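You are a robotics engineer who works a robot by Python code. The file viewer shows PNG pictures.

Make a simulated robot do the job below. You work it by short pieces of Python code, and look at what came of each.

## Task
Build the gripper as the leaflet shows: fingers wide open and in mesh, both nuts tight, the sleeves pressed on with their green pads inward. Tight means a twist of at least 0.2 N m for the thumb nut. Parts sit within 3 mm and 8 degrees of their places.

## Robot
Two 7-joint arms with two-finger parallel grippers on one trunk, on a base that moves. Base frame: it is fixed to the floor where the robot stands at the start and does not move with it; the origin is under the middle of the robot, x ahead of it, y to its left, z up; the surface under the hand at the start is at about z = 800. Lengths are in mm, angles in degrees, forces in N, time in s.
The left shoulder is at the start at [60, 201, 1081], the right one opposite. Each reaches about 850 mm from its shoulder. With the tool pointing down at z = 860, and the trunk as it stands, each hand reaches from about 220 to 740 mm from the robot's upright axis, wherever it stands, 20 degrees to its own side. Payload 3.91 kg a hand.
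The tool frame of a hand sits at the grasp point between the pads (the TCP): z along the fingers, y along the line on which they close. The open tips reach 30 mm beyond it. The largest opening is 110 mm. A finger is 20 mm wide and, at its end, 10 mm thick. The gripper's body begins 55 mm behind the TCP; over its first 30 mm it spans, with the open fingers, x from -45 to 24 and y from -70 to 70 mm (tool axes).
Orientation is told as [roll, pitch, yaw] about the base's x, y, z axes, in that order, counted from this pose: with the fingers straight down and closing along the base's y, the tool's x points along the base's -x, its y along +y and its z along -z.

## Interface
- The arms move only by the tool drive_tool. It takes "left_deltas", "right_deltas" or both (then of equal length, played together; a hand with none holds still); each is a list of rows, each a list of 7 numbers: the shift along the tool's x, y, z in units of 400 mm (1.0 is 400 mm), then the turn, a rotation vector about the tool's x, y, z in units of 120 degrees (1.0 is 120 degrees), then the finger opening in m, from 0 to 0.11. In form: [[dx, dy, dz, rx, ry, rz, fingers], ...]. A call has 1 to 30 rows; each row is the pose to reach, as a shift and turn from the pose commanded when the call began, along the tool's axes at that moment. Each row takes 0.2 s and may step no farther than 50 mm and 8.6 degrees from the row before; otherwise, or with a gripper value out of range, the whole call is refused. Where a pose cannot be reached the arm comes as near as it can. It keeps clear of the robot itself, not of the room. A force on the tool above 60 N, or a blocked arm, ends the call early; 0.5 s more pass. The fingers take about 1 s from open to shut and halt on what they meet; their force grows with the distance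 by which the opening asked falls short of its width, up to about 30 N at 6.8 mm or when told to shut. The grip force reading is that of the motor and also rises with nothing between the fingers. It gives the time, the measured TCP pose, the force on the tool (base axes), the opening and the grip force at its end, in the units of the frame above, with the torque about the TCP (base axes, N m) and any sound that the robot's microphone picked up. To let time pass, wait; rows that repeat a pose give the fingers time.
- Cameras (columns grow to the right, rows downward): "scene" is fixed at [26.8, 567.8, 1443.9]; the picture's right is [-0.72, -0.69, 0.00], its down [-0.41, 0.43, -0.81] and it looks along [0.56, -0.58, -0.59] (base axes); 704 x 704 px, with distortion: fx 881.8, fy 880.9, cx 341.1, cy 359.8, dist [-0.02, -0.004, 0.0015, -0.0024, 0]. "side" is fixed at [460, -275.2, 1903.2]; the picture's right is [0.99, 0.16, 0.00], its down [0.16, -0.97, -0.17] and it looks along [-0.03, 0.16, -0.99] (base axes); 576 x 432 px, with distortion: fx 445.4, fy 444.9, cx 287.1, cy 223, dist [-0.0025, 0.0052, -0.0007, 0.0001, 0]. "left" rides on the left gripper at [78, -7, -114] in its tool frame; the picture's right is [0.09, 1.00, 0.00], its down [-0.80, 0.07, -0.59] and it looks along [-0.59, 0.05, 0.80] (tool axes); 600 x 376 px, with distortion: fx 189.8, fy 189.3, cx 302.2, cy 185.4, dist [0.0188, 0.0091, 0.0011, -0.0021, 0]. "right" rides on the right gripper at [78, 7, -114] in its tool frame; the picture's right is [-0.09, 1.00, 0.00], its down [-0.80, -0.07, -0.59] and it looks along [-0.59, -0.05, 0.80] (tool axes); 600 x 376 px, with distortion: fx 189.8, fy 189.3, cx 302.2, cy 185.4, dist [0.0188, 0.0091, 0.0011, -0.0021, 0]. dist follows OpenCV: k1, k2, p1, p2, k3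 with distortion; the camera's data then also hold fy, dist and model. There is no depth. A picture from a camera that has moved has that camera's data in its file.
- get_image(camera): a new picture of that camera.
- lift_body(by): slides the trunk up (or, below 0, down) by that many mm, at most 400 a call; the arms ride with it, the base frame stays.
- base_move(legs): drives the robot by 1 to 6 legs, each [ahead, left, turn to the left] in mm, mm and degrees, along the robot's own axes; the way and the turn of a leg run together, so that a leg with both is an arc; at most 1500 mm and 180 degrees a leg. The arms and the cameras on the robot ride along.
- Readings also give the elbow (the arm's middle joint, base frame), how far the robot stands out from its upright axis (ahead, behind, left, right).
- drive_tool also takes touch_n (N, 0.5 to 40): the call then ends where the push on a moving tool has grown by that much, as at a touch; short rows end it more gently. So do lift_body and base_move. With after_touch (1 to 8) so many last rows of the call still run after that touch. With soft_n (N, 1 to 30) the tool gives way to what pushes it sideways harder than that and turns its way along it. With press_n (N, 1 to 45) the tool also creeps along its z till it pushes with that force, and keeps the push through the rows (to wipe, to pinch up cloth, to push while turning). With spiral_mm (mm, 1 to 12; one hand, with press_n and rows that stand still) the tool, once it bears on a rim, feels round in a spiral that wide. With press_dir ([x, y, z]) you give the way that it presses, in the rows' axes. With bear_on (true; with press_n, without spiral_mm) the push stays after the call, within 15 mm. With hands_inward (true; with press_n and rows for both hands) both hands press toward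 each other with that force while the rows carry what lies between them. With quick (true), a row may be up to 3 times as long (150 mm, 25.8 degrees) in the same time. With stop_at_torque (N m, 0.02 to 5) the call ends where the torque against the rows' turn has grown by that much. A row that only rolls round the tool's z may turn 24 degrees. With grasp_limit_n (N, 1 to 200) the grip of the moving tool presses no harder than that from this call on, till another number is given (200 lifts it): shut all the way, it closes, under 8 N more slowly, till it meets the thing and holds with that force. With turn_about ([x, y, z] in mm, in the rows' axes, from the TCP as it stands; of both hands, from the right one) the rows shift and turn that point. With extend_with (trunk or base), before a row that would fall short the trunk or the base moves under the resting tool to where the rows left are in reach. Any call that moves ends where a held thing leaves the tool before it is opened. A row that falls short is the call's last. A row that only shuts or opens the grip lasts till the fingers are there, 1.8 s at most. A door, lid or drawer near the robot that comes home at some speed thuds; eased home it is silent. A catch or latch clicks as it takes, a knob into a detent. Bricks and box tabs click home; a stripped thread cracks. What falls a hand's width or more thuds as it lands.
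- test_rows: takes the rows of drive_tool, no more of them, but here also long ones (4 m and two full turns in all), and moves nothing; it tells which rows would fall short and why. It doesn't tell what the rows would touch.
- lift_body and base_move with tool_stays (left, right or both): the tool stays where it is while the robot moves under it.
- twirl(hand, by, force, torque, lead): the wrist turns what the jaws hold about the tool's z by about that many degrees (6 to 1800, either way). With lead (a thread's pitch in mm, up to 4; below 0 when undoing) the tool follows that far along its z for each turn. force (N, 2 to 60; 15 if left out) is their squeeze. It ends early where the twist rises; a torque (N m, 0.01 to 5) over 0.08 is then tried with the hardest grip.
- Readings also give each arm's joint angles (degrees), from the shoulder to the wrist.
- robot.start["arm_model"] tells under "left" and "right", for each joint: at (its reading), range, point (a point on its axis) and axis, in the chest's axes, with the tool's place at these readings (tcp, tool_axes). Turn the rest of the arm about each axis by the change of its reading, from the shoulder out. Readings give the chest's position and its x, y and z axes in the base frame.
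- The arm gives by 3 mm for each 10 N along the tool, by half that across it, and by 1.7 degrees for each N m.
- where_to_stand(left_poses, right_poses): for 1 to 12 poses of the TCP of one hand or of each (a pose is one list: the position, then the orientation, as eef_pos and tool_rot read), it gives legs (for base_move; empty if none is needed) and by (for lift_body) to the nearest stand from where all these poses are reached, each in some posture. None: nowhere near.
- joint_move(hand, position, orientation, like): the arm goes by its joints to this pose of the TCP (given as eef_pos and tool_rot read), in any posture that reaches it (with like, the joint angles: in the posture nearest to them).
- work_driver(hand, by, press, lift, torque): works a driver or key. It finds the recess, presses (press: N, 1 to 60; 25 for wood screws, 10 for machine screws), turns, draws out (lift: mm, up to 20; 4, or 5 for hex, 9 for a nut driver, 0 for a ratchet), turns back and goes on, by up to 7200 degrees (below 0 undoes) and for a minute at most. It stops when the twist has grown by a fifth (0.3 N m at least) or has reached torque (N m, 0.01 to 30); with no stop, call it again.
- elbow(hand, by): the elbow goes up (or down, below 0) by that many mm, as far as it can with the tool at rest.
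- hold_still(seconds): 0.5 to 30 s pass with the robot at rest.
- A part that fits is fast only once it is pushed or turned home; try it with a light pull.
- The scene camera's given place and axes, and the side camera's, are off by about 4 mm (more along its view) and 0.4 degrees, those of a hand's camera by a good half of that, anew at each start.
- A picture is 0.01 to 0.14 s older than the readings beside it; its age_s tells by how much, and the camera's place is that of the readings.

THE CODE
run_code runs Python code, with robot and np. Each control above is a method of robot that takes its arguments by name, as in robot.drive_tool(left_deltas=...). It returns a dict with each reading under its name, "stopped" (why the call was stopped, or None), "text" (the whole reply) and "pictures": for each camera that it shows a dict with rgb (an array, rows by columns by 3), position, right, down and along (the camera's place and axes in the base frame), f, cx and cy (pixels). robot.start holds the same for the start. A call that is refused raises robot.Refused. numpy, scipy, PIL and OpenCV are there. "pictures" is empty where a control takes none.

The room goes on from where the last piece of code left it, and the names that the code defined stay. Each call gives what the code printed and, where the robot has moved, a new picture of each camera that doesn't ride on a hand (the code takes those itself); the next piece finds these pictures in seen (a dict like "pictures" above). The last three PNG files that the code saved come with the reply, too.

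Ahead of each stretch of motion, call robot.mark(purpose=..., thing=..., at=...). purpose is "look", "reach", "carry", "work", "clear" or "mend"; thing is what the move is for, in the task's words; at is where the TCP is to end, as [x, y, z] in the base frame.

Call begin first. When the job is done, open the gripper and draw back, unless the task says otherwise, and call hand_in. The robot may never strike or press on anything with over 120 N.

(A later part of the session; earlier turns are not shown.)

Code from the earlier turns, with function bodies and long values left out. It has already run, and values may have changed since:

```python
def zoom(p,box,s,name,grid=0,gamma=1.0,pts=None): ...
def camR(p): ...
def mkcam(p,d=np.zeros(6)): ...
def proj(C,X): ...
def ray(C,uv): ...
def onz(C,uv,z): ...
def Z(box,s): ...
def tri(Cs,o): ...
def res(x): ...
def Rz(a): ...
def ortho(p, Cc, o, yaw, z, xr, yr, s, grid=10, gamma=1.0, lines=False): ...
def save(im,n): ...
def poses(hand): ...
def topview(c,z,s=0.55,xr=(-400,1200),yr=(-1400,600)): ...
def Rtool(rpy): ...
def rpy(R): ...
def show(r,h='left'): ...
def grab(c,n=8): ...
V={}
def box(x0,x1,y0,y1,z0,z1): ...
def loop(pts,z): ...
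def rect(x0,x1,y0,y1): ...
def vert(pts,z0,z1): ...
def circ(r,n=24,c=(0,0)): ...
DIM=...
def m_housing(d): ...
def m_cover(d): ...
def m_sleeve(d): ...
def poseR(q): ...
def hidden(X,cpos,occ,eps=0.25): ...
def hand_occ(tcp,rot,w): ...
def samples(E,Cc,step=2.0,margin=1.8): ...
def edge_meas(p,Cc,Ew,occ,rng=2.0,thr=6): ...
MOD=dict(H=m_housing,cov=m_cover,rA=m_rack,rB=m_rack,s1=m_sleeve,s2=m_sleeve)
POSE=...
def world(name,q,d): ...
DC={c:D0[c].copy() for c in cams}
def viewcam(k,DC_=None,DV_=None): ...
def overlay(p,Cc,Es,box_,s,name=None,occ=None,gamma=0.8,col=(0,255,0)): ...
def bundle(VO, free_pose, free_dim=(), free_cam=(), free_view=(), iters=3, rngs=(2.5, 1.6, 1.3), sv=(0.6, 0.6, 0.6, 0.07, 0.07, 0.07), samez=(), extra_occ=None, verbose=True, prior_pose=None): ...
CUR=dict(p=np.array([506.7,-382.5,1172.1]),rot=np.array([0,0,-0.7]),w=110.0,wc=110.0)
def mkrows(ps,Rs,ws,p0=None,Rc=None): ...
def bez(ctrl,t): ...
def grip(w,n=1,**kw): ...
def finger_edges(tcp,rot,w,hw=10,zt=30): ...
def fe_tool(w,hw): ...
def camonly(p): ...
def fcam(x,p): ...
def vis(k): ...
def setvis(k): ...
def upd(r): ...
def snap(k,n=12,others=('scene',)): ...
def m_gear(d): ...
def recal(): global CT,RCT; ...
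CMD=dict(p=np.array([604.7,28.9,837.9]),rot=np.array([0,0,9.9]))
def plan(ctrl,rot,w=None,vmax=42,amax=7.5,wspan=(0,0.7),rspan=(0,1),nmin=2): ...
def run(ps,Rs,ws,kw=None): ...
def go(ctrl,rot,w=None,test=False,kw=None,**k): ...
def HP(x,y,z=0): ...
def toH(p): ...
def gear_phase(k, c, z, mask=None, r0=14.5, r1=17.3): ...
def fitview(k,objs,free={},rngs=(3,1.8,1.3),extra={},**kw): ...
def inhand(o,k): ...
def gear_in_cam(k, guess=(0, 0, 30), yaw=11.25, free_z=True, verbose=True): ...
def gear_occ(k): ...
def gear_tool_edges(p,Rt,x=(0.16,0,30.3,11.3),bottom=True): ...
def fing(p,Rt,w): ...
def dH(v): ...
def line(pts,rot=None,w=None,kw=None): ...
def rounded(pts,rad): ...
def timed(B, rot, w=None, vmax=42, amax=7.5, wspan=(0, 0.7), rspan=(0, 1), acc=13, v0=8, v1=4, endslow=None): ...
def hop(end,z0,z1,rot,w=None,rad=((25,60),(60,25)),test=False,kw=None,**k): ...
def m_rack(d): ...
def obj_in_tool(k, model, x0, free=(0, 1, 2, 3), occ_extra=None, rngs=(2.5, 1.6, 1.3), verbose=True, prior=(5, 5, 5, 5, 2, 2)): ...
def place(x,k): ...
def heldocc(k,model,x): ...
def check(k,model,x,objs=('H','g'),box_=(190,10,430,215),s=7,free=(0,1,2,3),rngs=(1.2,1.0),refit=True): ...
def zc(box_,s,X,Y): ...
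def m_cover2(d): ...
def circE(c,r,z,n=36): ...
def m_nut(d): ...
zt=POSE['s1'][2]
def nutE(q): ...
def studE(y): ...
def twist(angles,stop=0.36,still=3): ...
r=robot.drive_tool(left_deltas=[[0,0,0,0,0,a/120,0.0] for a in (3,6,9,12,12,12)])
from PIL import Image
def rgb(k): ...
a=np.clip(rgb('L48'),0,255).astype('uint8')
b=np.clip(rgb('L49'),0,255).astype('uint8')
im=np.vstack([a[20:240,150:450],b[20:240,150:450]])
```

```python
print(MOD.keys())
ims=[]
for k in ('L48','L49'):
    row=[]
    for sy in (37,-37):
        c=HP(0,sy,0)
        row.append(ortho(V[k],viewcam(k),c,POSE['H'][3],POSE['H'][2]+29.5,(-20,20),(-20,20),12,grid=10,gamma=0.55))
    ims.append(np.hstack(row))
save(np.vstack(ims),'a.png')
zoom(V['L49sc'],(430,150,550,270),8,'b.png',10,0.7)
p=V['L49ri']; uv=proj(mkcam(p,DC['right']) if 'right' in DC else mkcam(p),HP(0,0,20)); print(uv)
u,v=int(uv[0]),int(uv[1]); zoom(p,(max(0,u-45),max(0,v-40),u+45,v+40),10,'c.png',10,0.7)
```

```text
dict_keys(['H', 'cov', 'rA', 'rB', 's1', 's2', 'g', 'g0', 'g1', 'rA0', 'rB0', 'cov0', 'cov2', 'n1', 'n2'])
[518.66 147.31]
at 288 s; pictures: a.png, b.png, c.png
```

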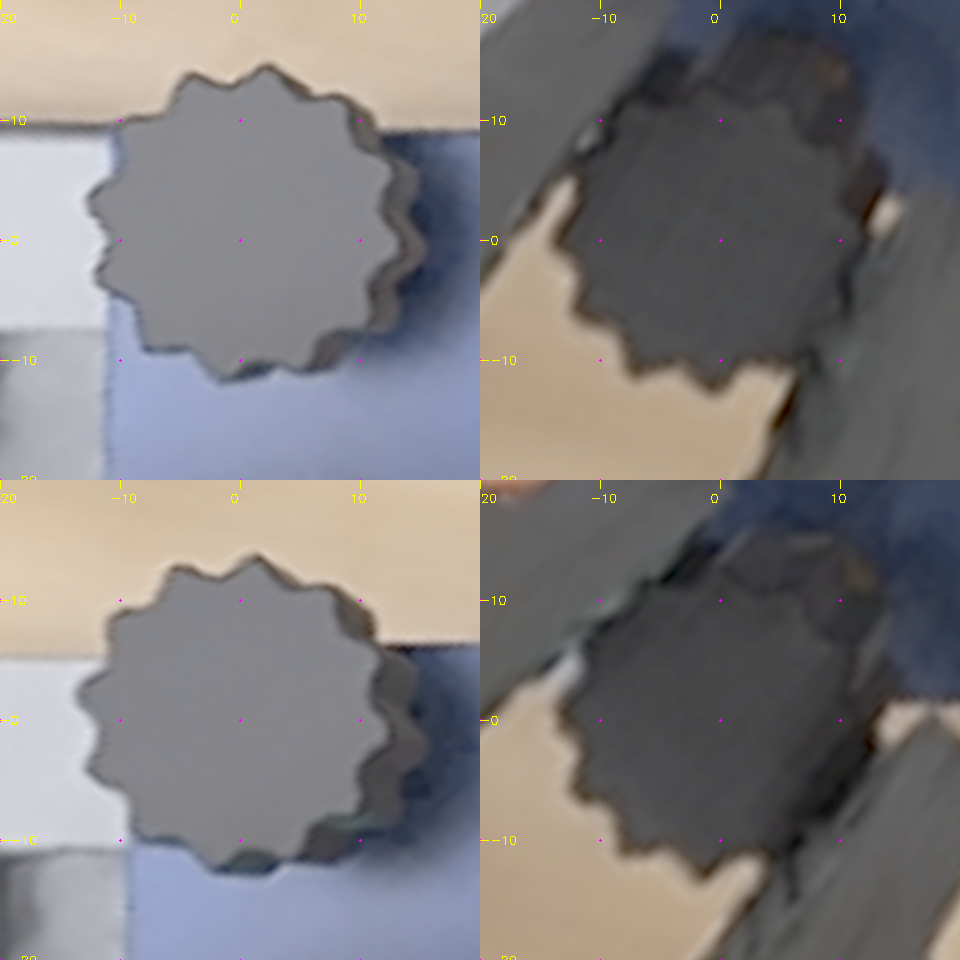

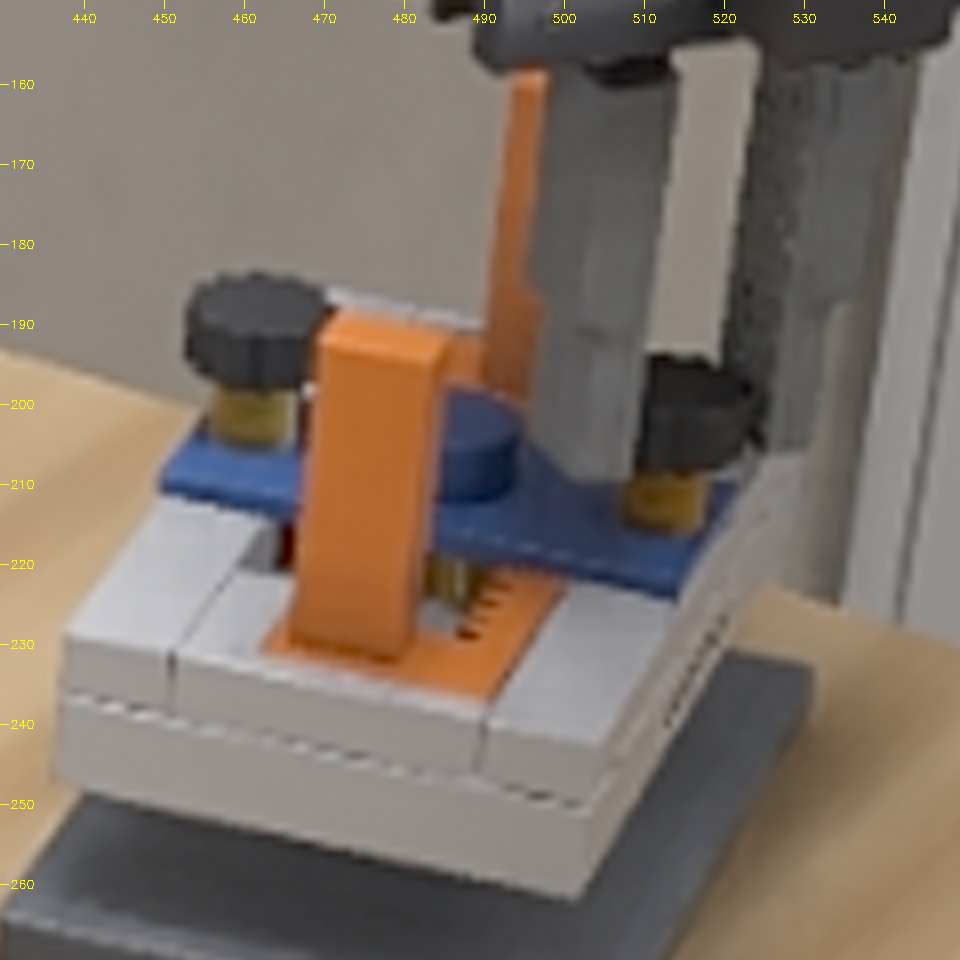

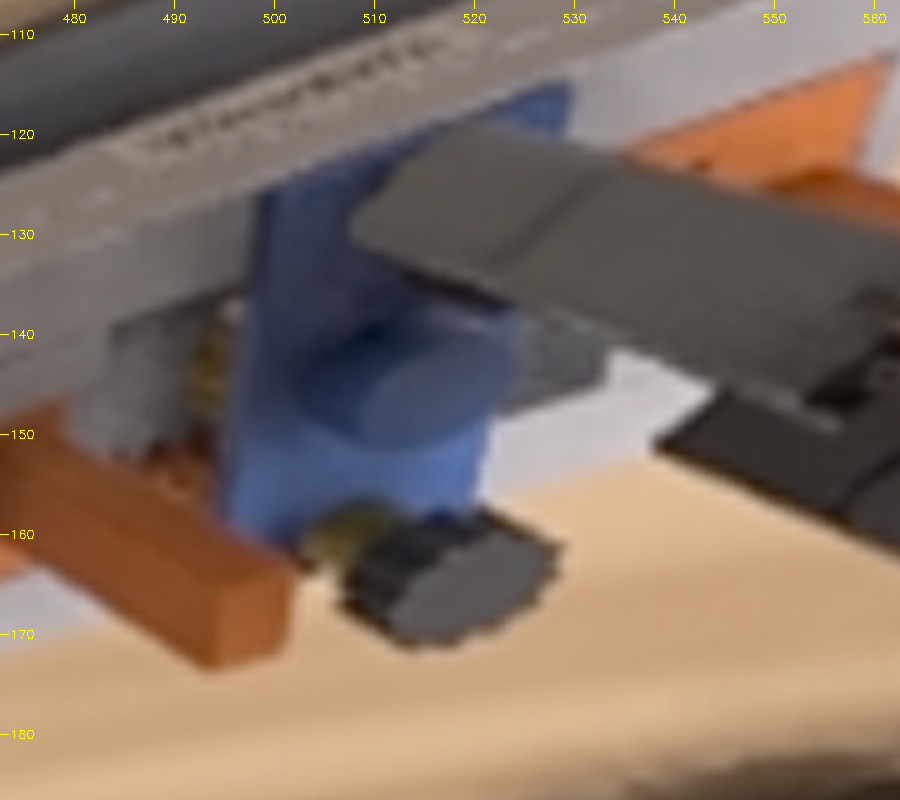

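```python
robot.mark(purpose='clear',thing='thumb nut',at=[607,-387,920])
r=grip(42)
snap('L50',10,others=('scene','right')); fitview('L50',['H','cov'])
print('CMD',CMD)
o=ortho(V['L50'],viewcam('L50'),HP(0,-37,0),POSE['H'][3],POSE['H'][2]+29.5,(-20,20),(-20,20),12,grid=10,gamma=0.55); save(o,'a.png')
```

```text
t 289.2 stop None pos [605.7, -385.4, 920.5] rot [0.1, 0.2, 151.8] F [-0.1, -0.3, -0.7] T [0.04, -0.02, -0.01] w 42.2 gf 0.1
   >> left joints allow a turn about the tool's z of: [30.0, -360.0]
   cam-derived [ 607.54 -386.2   922.53] [  0.15   0.18 151.89]
{'L50:H': (301, 0.26), 'L50:cov': (51, 0.34)}
L50 [ 0.84  1.39  0.89 -0.09 -0.06  0.14]
vis [ 605.56 -386.15  922.76] [  0.19   0.09 151.73] reading [ 607.54 -386.2   922.53] [  0.15   0.18 151.89]
   err vs cmd [-0.58  0.99  1.46] [ 0.04 -0.16 -0.7 ]
CMD {'p': array([ 606.15, -387.14,  921.3 ]), 'rot': array([  0.15,   0.25, 152.43])}
at 289 s; pictures: scene, side, a.png
```

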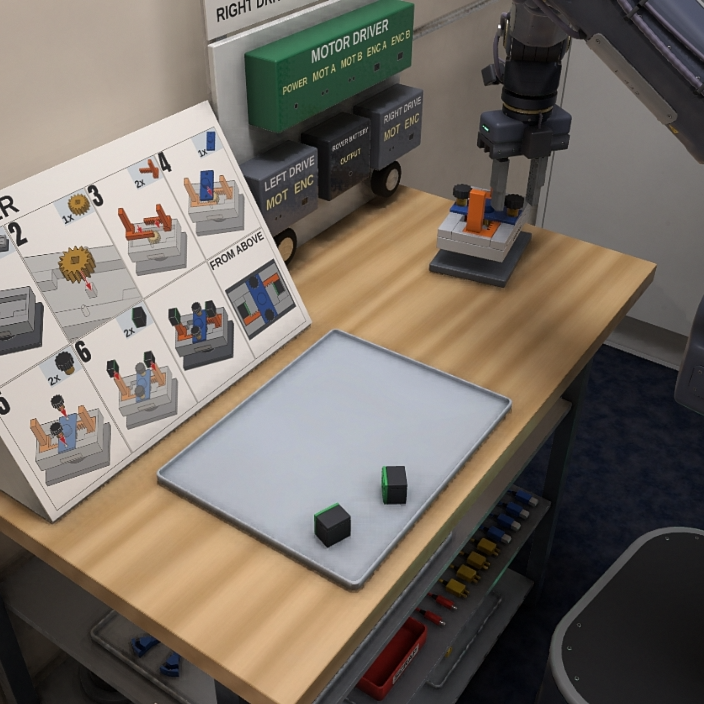

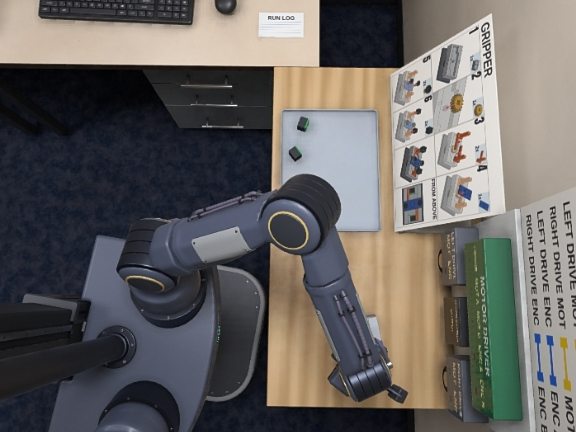

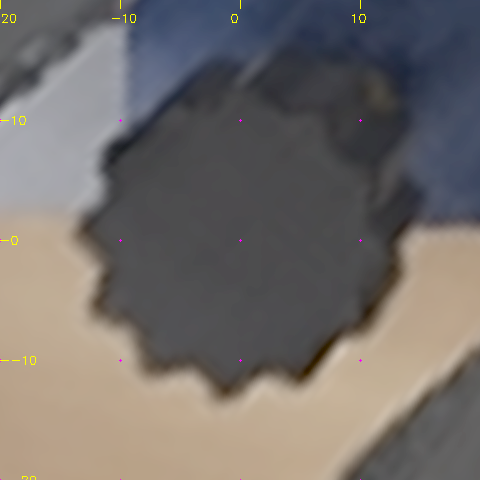

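```python
CMD.update(p=CUR['p'].copy()+[0,0,-0.7],rot=CUR['rot'].copy()); CMD['rot'][2]-=360
p=grab('scene',12)
zoom(p,(70,230,320,470),5,'a.png',0,0.8)
Cs=viewcam('L50sc')
o=ortho(p,Cs,(420,110),-90,811,(-90,90),(-60,60),6,grid=10,gamma=0.9); save(o,'b.png')
overlay(p,Cs,[world(o_,POSE[o_],DIM)[0] for o_ in ('s1','s2')],(300,450,430,560),8,'c.png',[world(o_,POSE[o_],DIM)[1] for o_ in ('s1','s2')])
s1=POSE['s1']; endp=[s1[0],s1[1],zt+37]
print(hop(endp,1005,935,[0,0,s1[3]],44,rad=((30,60),(70,45)),vmax=44,amax=8.2,rspan=(0.03,0.9),endslow=(10,7),v1=3,test=True).round(1))
```

```text
19 every row is in reach
[[ 605.6 -386.1  936.3  151.7   42.1]
 [ 605.6 -386.1  963.3  154.    42.2]
 [ 599.7 -371.9  995.6  158.5   42.4]
 [ 583.5 -331.9  996.8  163.9   42.6]
 [ 567.2 -292.   990.8  169.8   42.7]
 [ 550.9 -252.1  984.7  176.    42.9]
 [ 534.7 -212.2  978.7 -177.6   43.1]
 [ 518.4 -172.3  972.7 -171.1   43.3]
 [ 502.1 -132.4  966.7 -164.6   43.5]
 [ 485.9  -92.5  960.6 -158.2   43.7]
 [ 469.6  -52.6  954.6 -152.    43.9]
 [ 453.3  -12.7  948.6 -146.1   44. ]
 [ 437.1   27.1  941.9 -140.7   44. ]
 [ 422.9   62.   925.3 -135.9   44. ]
 [ 416.9   76.7  897.1 -133.6   44. ]
 [ 416.8   77.1  872.9 -133.6   44. ]
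 [ 416.8   77.1  857.6 -133.6   44. ]
 [ 416.8   77.1  849.8 -133.6   44. ]
 [ 416.8   77.1  843.7 -133.6   44. ]]
at 289 s; pictures: scene, side, a.png, b.png, c.png
```

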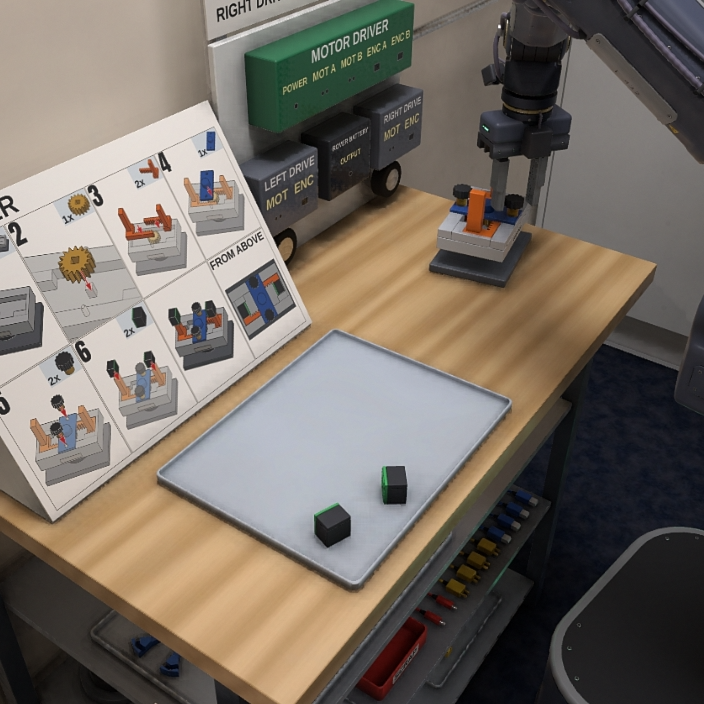

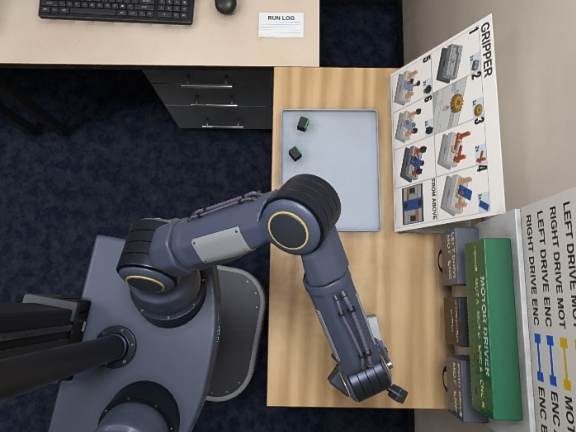

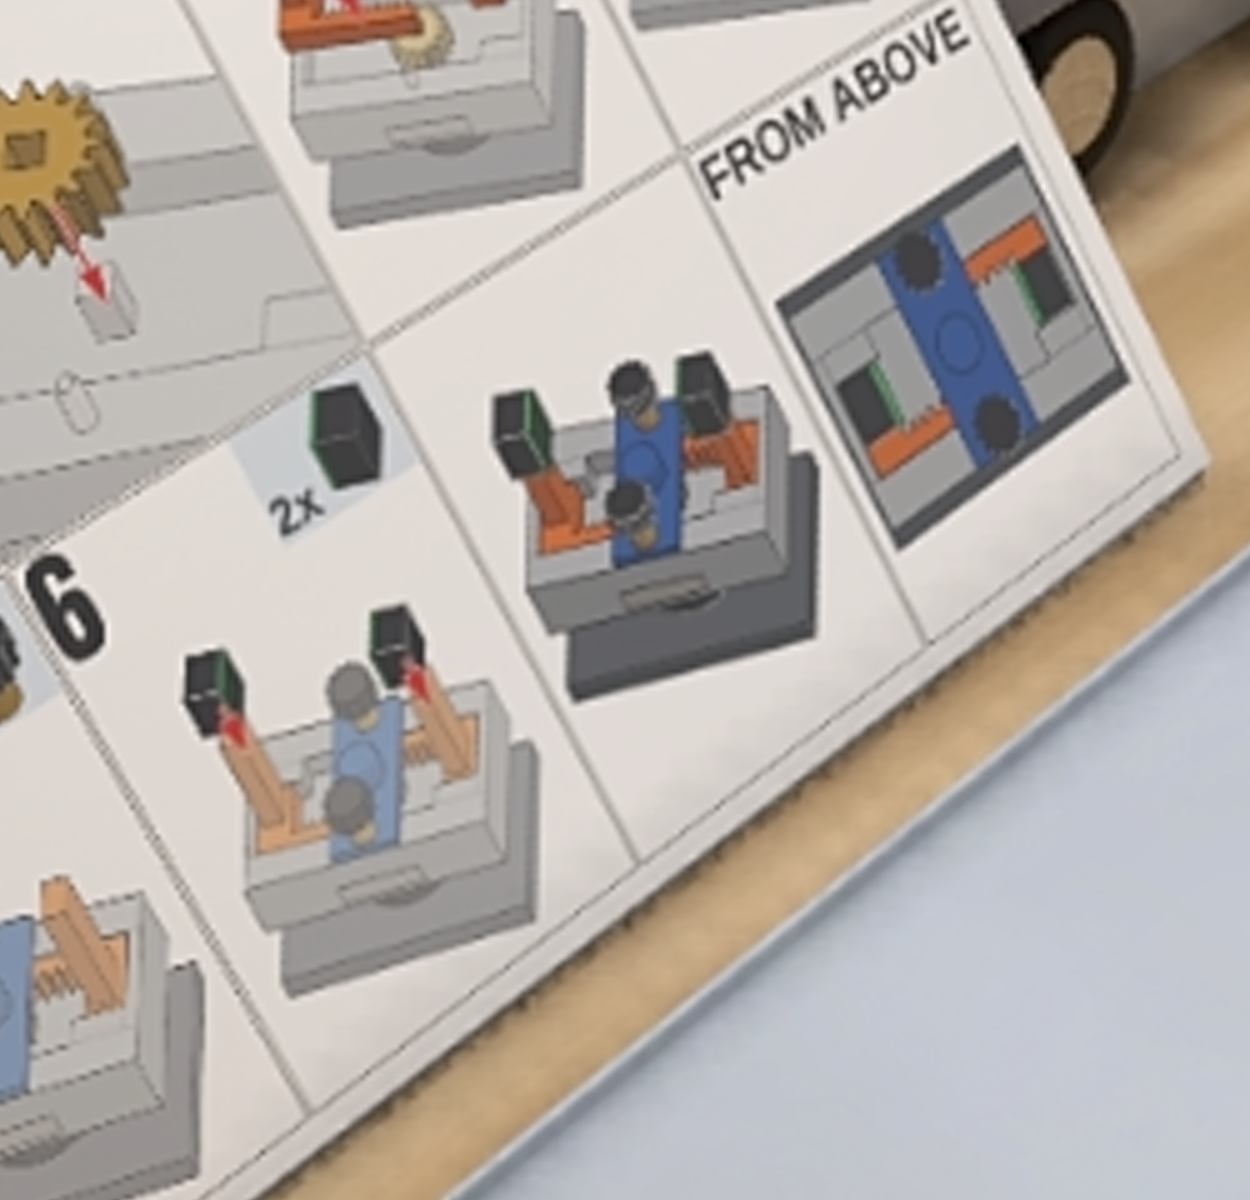

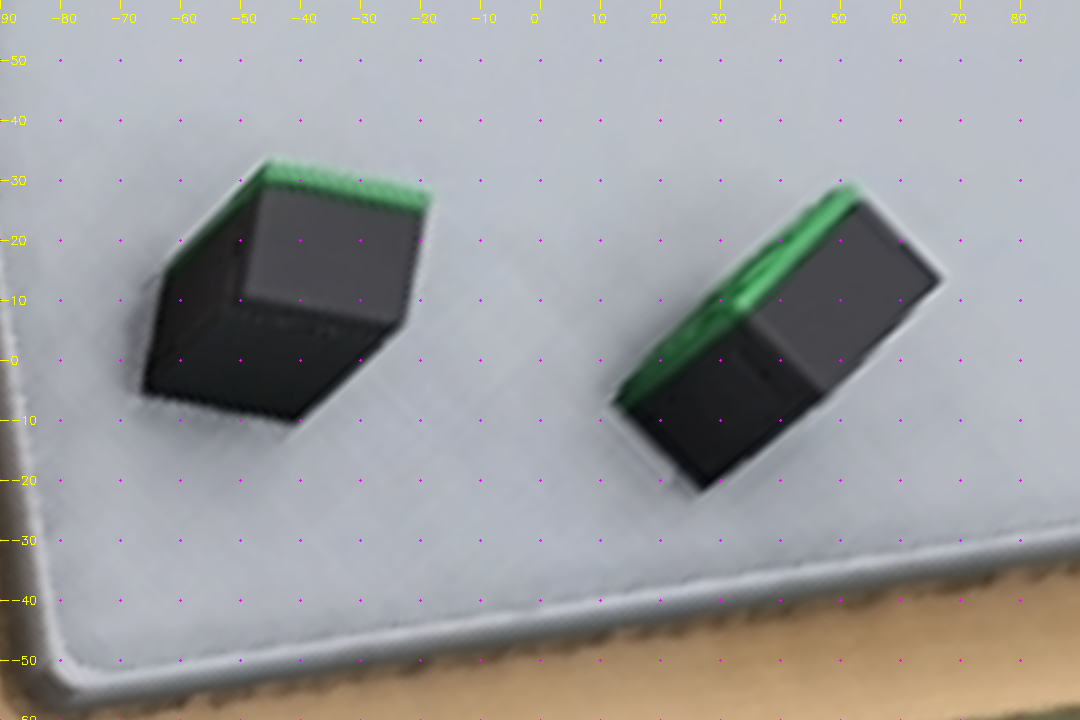

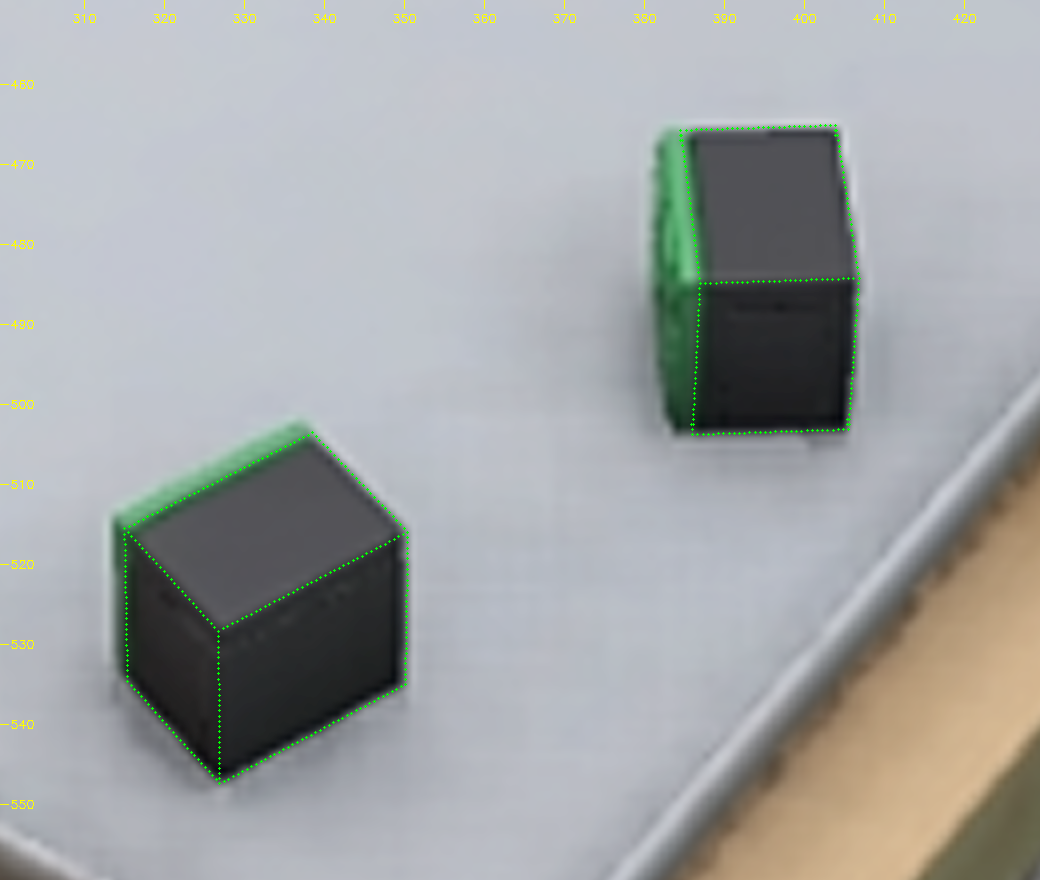

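```python
robot.mark(purpose='reach',thing='sleeve',at=[float(v) for v in endp])
r=hop(endp,1005,935,[0,0,s1[3]],42,rad=((30,60),(70,45)),vmax=44,amax=8.2,rspan=(0.03,0.9),endslow=(10,7),v1=3)
snap('L51',12,others=('scene',))
fitview('L51',['s1','s2']); inhand('s1','L51')
Ws=[world(o,POSE[o],DIM) for o in ('s1','s2')]
overlay(V['L51'],viewcam('L51'),[w[0] for w in Ws],(220,90,400,215),6,'a.png',[w[1] for w in Ws])
```

```text
t 293.9 stop None pos [416.1, 77.1, 838.8] rot [0.4, -0.1, -133.5] F [0.5, -0.2, -0.9] T [0.01, 0.01, -0.01] w 42.2 gf 0.0
   >> left joints allow a turn about the tool's z of: [30.0, -360.0]
   cam-derived [417.68  76.55 842.53] [   0.43   -0.1  -133.54]
   err vs cmd [ 0.93 -0.56 -1.18] [ 0.43 -0.1   0.08]
{'L51:s1': (57, 0.2), 'L51:s2': (86, 0.07)}
L51 [-0.3   0.38  0.75 -0.01 -0.02 -0.04]
vis [416.94  76.17 842.16] [   0.39   -0.11 -133.52] reading [417.68  76.55 842.53] [   0.43   -0.1  -133.54]
   err vs cmd [ 0.19 -0.94 -1.55] [ 0.39 -0.11  0.11]
s1 in tool [ 0.62 -1.03 35.44] yaw rel -0.10520599691759003
at 294 s; pictures: scene, side, a.png
```

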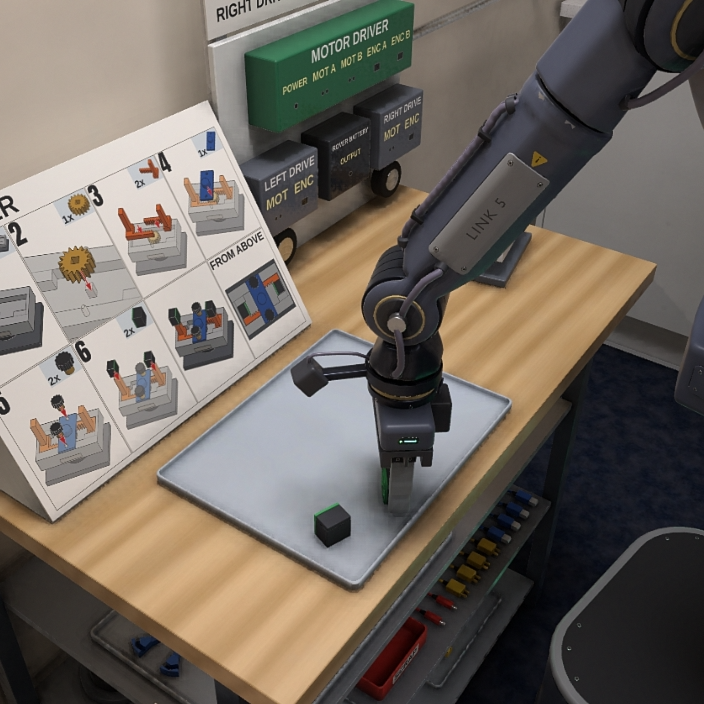

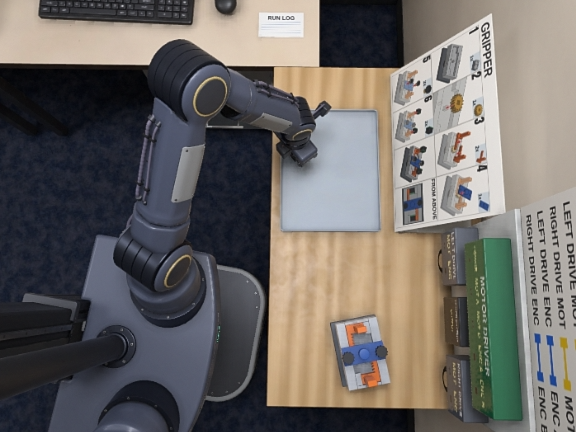

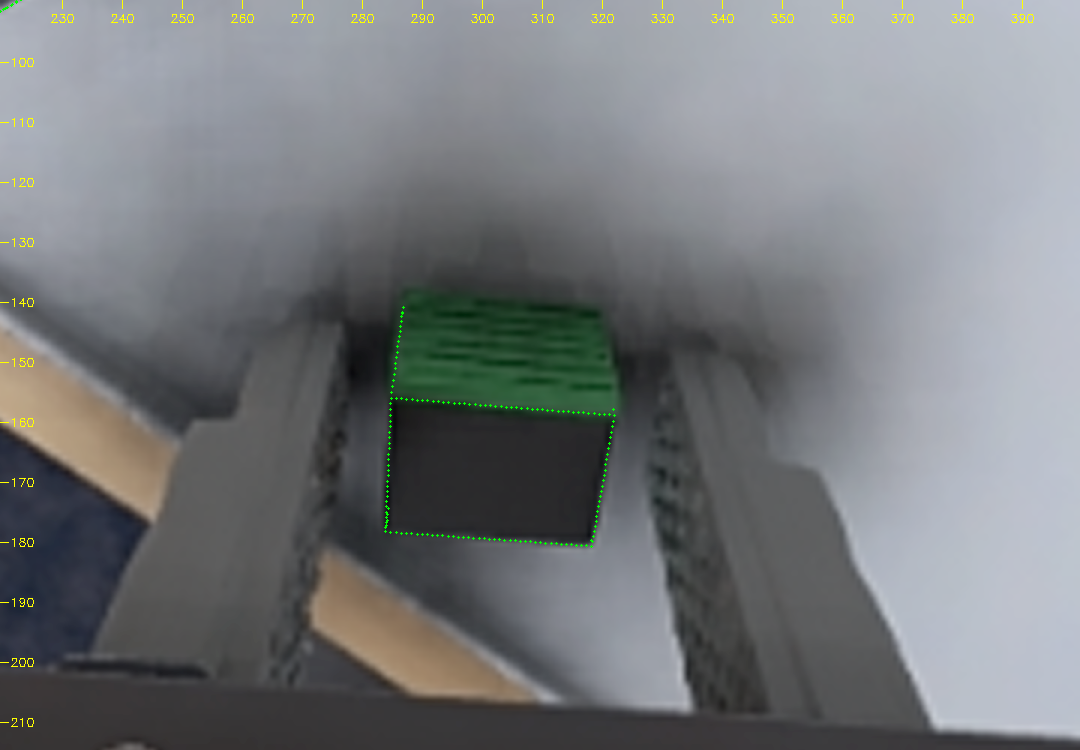

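```python
r=grip(0)
snap('L52',14,others=('scene',))
x0=np.r_[0.6,-0.3,35.5,0]
xs1=obj_in_tool('L52',m_sleeve,x0,free=(0,1,2,3))
fitview('L52',['s2'])
q=place(xs1,'L52'); print(q)
E,B=m_sleeve(DIM); R=poseR(q)
overlay(V['L52'],viewcam('L52'),[E@R.T+q[:3]],(250,115,360,205),10,'a.png',[(R,q[:3],B)])
# the housing seen unobstructed from the side camera
pp=grab('side',10); zoom(pp,(325,305,400,398),10,'b.png',10,0.8)
```

```text
t 294.9 stop None pos [416.9, 75.6, 838.4] rot [0.4, -0.2, -133.5] F [-0.1, 0.7, 0.5] T [-0.02, -0.02, 0.02] w 27.2 gf 30.0
   >> left joints allow a turn about the tool's z of: [30.0, -360.0]
   cam-derived [419.64  76.36 840.69] [   0.41   -0.29 -133.49]
L52 in tool [ 1.26 -0.3  35.46 -0.29  0.    0.  ] sd [0.42 5.   0.69 0.45] 33 2.4
{'L52:s2': (76, 0.06)}
L52 [-0.5   1.33  0.92 -0.06 -0.01 -0.02]
vis [418.16  75.34 840.82] [   0.4    -0.35 -133.49] reading [419.64  76.36 840.69] [   0.41   -0.29 -133.49]
   err vs cmd [ 1.41 -1.77 -2.9 ] [ 0.4  -0.35  0.14]
[ 418.84   76.13  805.35 -133.77    0.4    -0.35]
at 295 s; pictures: scene, side, a.png, b.png
```

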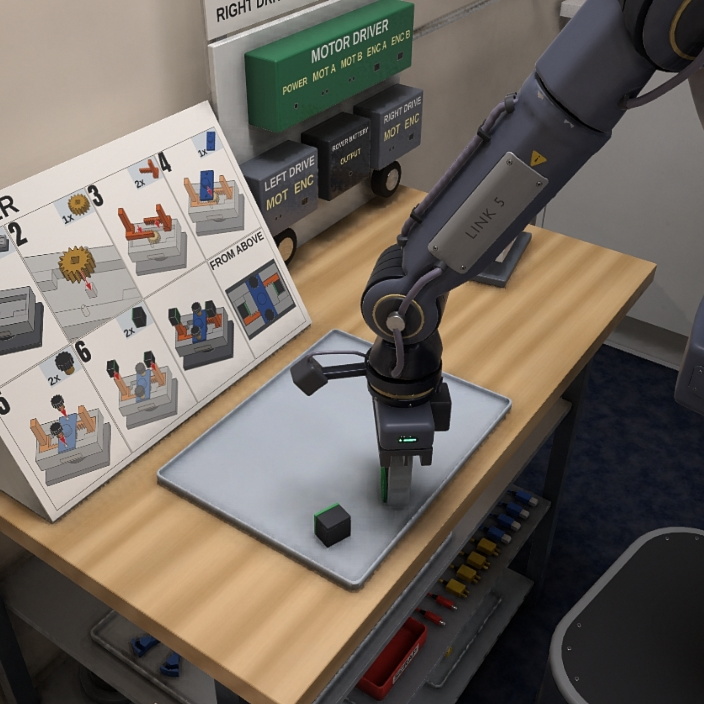

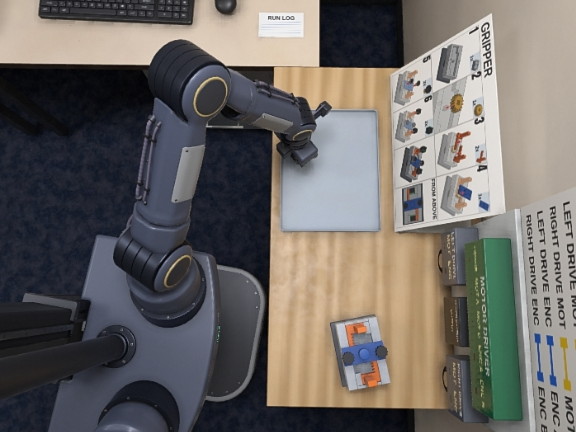

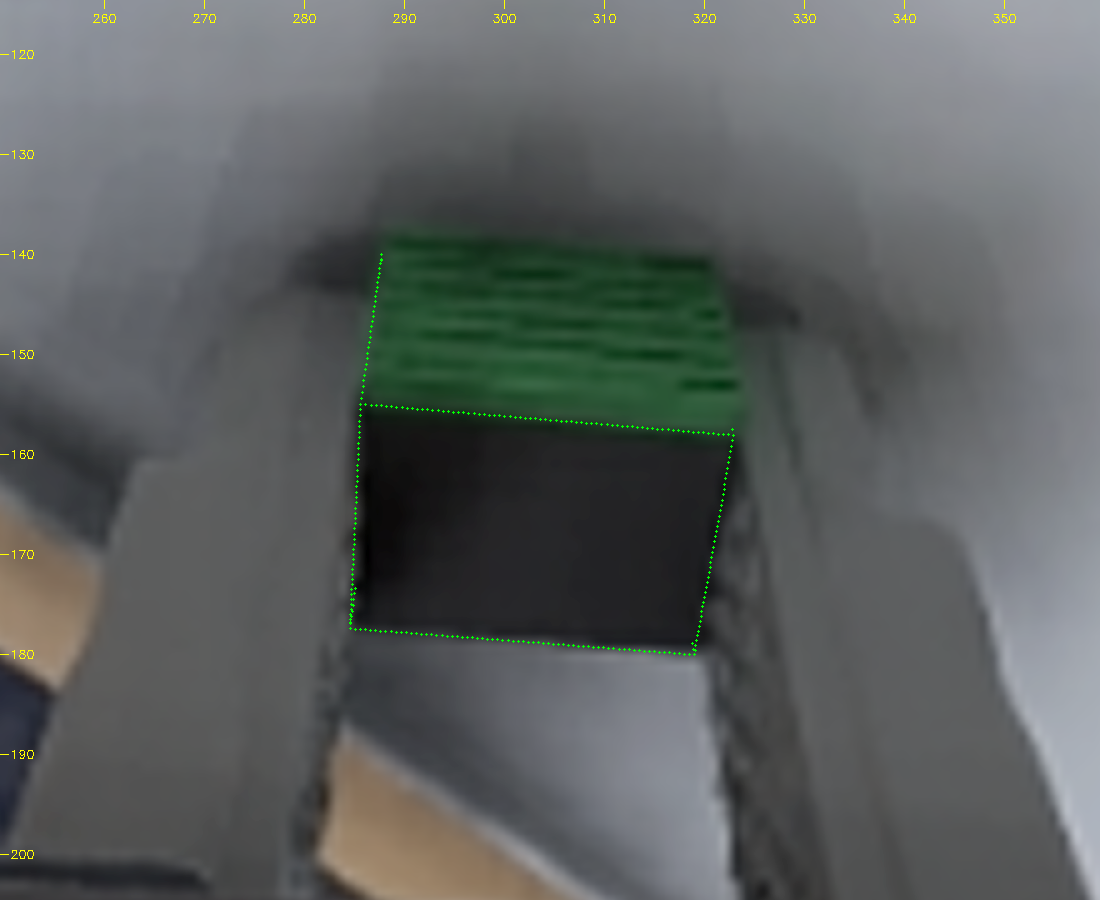

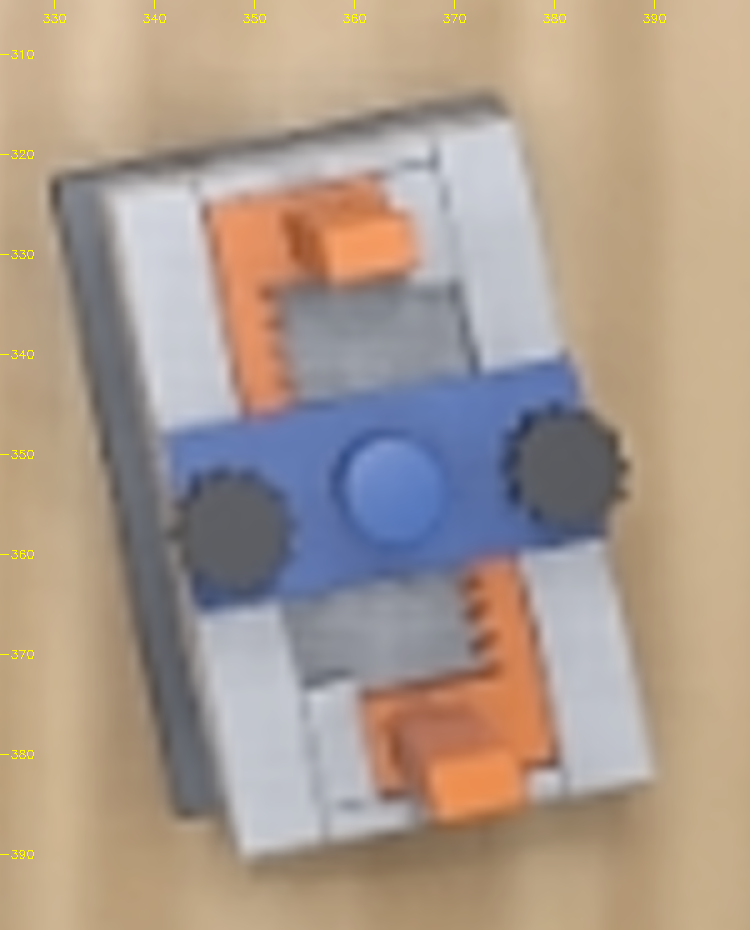

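```python
xs1[1]=-0.4
old={o:POSE[o].copy() for o in ('rA','rB')}
VO={k:['H','cov','rA','rB'] for k in ('L48','L49','L50','L50sc')}
M=bundle(VO,{'rA':[0,1,3],'rB':[0,1,3]},(),(),['L48','L49','L50'],iters=3,rngs=(2,1.5,1.2),sv=(1.2,1.2,1.2,0.1,0.1,0.1))
for o in ('rA','rB'): print(o,toH(old[o]),toH(POSE[o]),POSE[o][3]-POSE['H'][3])
Ws=[world(o,POSE[o],DIM) for o in ('H','cov','rA','rB')]
overlay(V['L50'],viewcam('L50'),[w[0] for w in Ws],(160,10,420,215),5,'a.png',[w[1] for w in Ws])
```

```text
{'L48:H': (198, 0.43), 'L48:cov': (47, 0.35), 'L48:rA': (118, 0.42), 'L48:rB': (103, 0.29), 'L49:H': (277, 0.27), 'L49:cov': (43, 0.38), 'L49:rA': (130, 0.38), 'L49:rB': (53, 0.32), 'L50:H': (279, 0.22), 'L50:cov': (52, 0.33), 'L50:rA': (132, 0.39), 'L50:rB': (28, 0.12), 'L50sc:H': (196, 0.23), 'L50sc:cov': (68, 0.34), 'L50sc:rA': (27, 0.33), 'L50sc:rB': (86, 0.35)}
rA [ 659.54 -426.97  859.97  -70.12] sd [0.09 0.06 0.18]
rB [ 622.68 -321.06  859.97  109.64] sd [0.13 0.12 0.5 ]
L48 [-0.5   1.71  1.85 -0.11  0.01 -0.17]
L49 [ 0.51  1.38  1.45  0.06 -0.03  0.07]
L50 [ 0.79  1.74  1.03  0.02 -0.05  0.16]
rA [ 55.24  -0.25 -11.9 ] [ 55.23  -0.25 -11.9 ] 0.534482990857569
rB [-56.5   0.3 -11.9] [-56.91   0.06 -11.9 ] 180.28613193320575
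at 295 s; pictures: a.png
```

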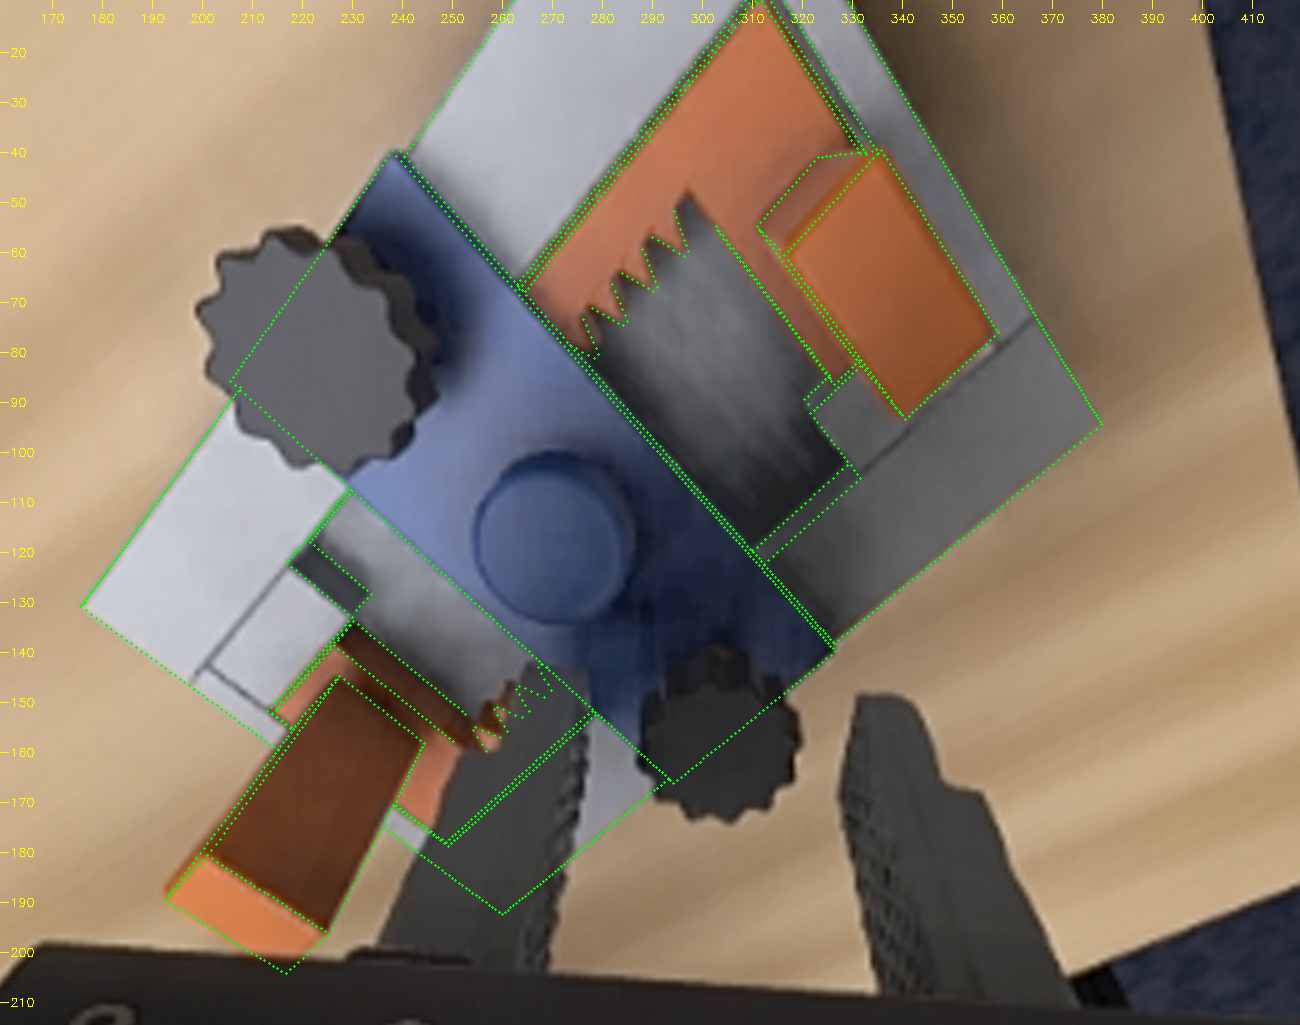

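```python
def tcp_for(post,x,yaw,gap):
    q=POSE[post]; Rt=Rtool([0,0,yaw]); top=np.array([q[0],q[1],q[2]+DIM['ph']+gap])
    return top-Rt@x[:3]
yawA=POSE['H'][3]+0.3
endp=tcp_for('rA',xs1,yawA,9); print(endp,CMD)
CMD['p']=CMD['p']+[0.6,-1.0,-1.6]
P=hop(endp,965,1018,[0,0,yawA],0,rad=((55,70),(45,28)),vmax=36,amax=7,rspan=(0.06,0.88),endslow=(8,5),v1=2,test=True); print(P.round(1))
```

```text
[ 660.34 -428.02  973.39] {'p': array([416.75,  77.11, 843.71]), 'rot': array([   0.  ,    0.  , -133.63])}
24 every row is in reach
[[ 417.4   76.1  855.8 -133.6    0. ]
 [ 417.4   76.1  881.5 -133.6    0. ]
 [ 417.4   75.9  915.7 -130.8    0. ]
 [ 422.6   65.2  947.5 -127.5    0. ]
 [ 435.1   39.3  965.9 -123.9    0. ]
 [ 449.8    8.7  972.1 -120.1    0. ]
 [ 464.8  -22.3  975.3 -116.     0. ]
 [ 479.7  -53.3  978.6 -111.9    0. ]
 [ 494.7  -84.3  981.9 -107.6    0. ]
 [ 509.6 -115.3  985.1 -103.3    0. ]
 [ 524.6 -146.3  988.4  -99.     0. ]
 [ 539.5 -177.3  991.6  -94.7    0. ]
 [ 554.4 -208.3  994.9  -90.5    0. ]
 [ 569.4 -239.3  998.2  -86.4    0. ]
 [ 584.3 -270.3 1001.4  -82.5    0. ]
 [ 599.3 -301.3 1004.7  -78.7    0. ]
 [ 614.2 -332.3 1007.9  -75.2    0. ]
 [ 629.2 -363.3 1011.2  -72.     0. ]
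 [ 644.  -394.  1014.2  -70.4    0. ]
 [ 655.8 -418.5 1009.6  -70.4    0. ]
 [ 660.2 -427.8  993.9  -70.4    0. ]
 [ 660.3 -428.   982.8  -70.4    0. ]
 [ 660.3 -428.   977.7  -70.4    0. ]
 [ 660.3 -428.   973.4  -70.4    0. ]]
at 295 s; pictures: scene, side
```

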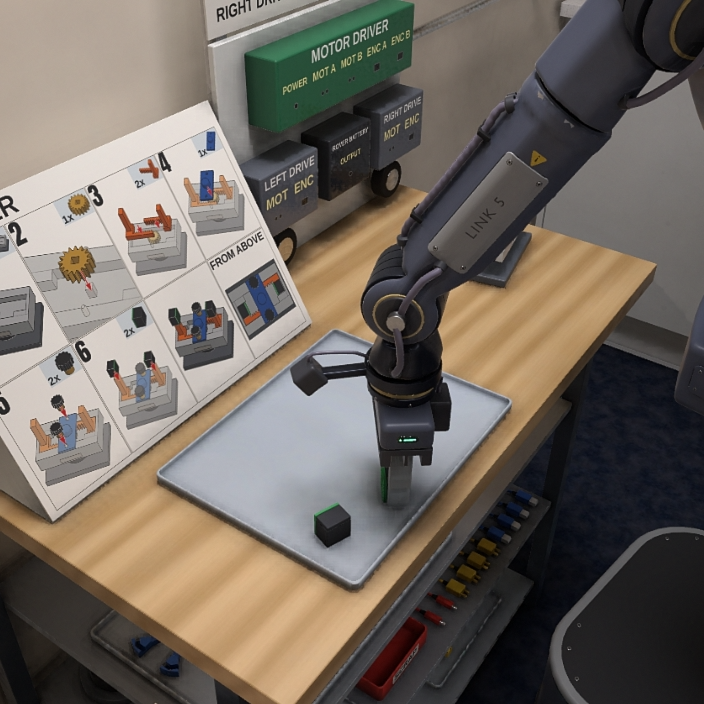

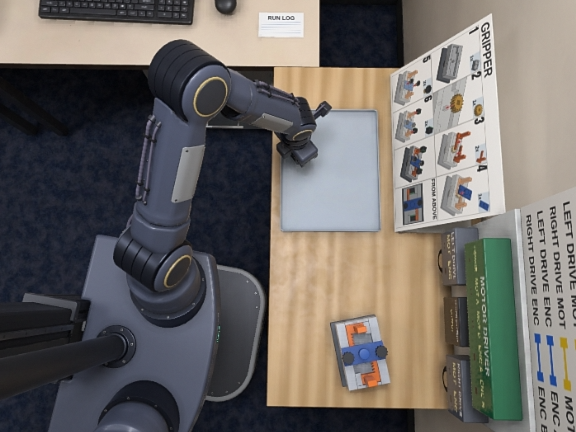

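```python
robot.mark(purpose='carry',thing='sleeve',at=[float(v) for v in endp])
r=hop(endp,965,1018,[0,0,yawA],0,rad=((55,70),(45,28)),vmax=36,amax=7,rspan=(0.06,0.88),endslow=(8,5),v1=2)
snap('L53',14,others=('scene','right'))
xs1b=obj_in_tool('L53',m_sleeve,xs1,free=(0,2,3),rngs=(1.5,1.0))
x,q=check('L53',m_sleeve,xs1b,objs=('H','cov','rA','rB'),box_=(215,10,400,205),s=6,refit=False)
print('post',toH(POSE['rA']))
E,B=m_sleeve(DIM); R=poseR(q); Ws=[world(o,POSE[o],DIM) for o in ('rA','rB','cov')]
overlay(V['L53sc'],viewcam('L53sc'),[w[0] for w in Ws]+[E@R.T+q[:3]],(465,110,545,200),11,'b.png',[w[1] for w in Ws]+[(R,q[:3],B)])
Cr=viewcam('L53ri'); uv=proj(Cr,q[:3]); u,v=int(uv[0]),int(uv[1]); print(uv)
zoom(V['L53ri'],(max(0,u-50),max(0,v-45),min(600,u+50),v+45),10,'c.png',10,0.7)
```

```text
t 300.7 stop None pos [660.3, -427.8, 971.9] rot [0.0, -0.2, -70.5] F [-0.6, -1.0, -0.2] T [0.03, 0.0, 0.03] w 27.2 gf 29.6
   >> left joints allow a turn about the tool's z of: [160.0, -250.0]
   cam-derived [ 659.41 -427.45  975.32] [ -0.02  -0.28 -70.65]
   err vs cmd [-0.94  0.57  1.93] [-0.02 -0.28 -0.3 ]
L53 in tool [ 1.67 -0.4  34.85 -0.36  0.    0.  ] sd [0.58 1.04 0.53] 34 2.1
{'L53:H': (194, 0.17), 'L53:cov': (62, 0.29), 'L53:rA': (76, 0.19), 'L53:rB': (31, 0.26)}
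L53 [-0.31  0.65  0.28 -0.03 -0.03  0.03]
vis [ 659.38 -428.29  975.52] [ -0.02  -0.31 -70.69] reading [ 659.41 -427.45  975.32] [ -0.02  -0.28 -70.65]
   err vs cmd [-0.97 -0.26  2.13] [-0.02 -0.31 -0.34]
PART in housing frame [54.94 -1.25 68.79] yaw -0.4000813309719433 tilt [-0.02 -0.31] | CMD in H [ 56.49   0.16 101.52] tcp in H [ 56.42  -0.84 103.65]
post [ 55.23  -0.25 -11.9 ]
[504.57 172.47]
at 301 s; pictures: scene, side, a.png, b.png, c.png
```

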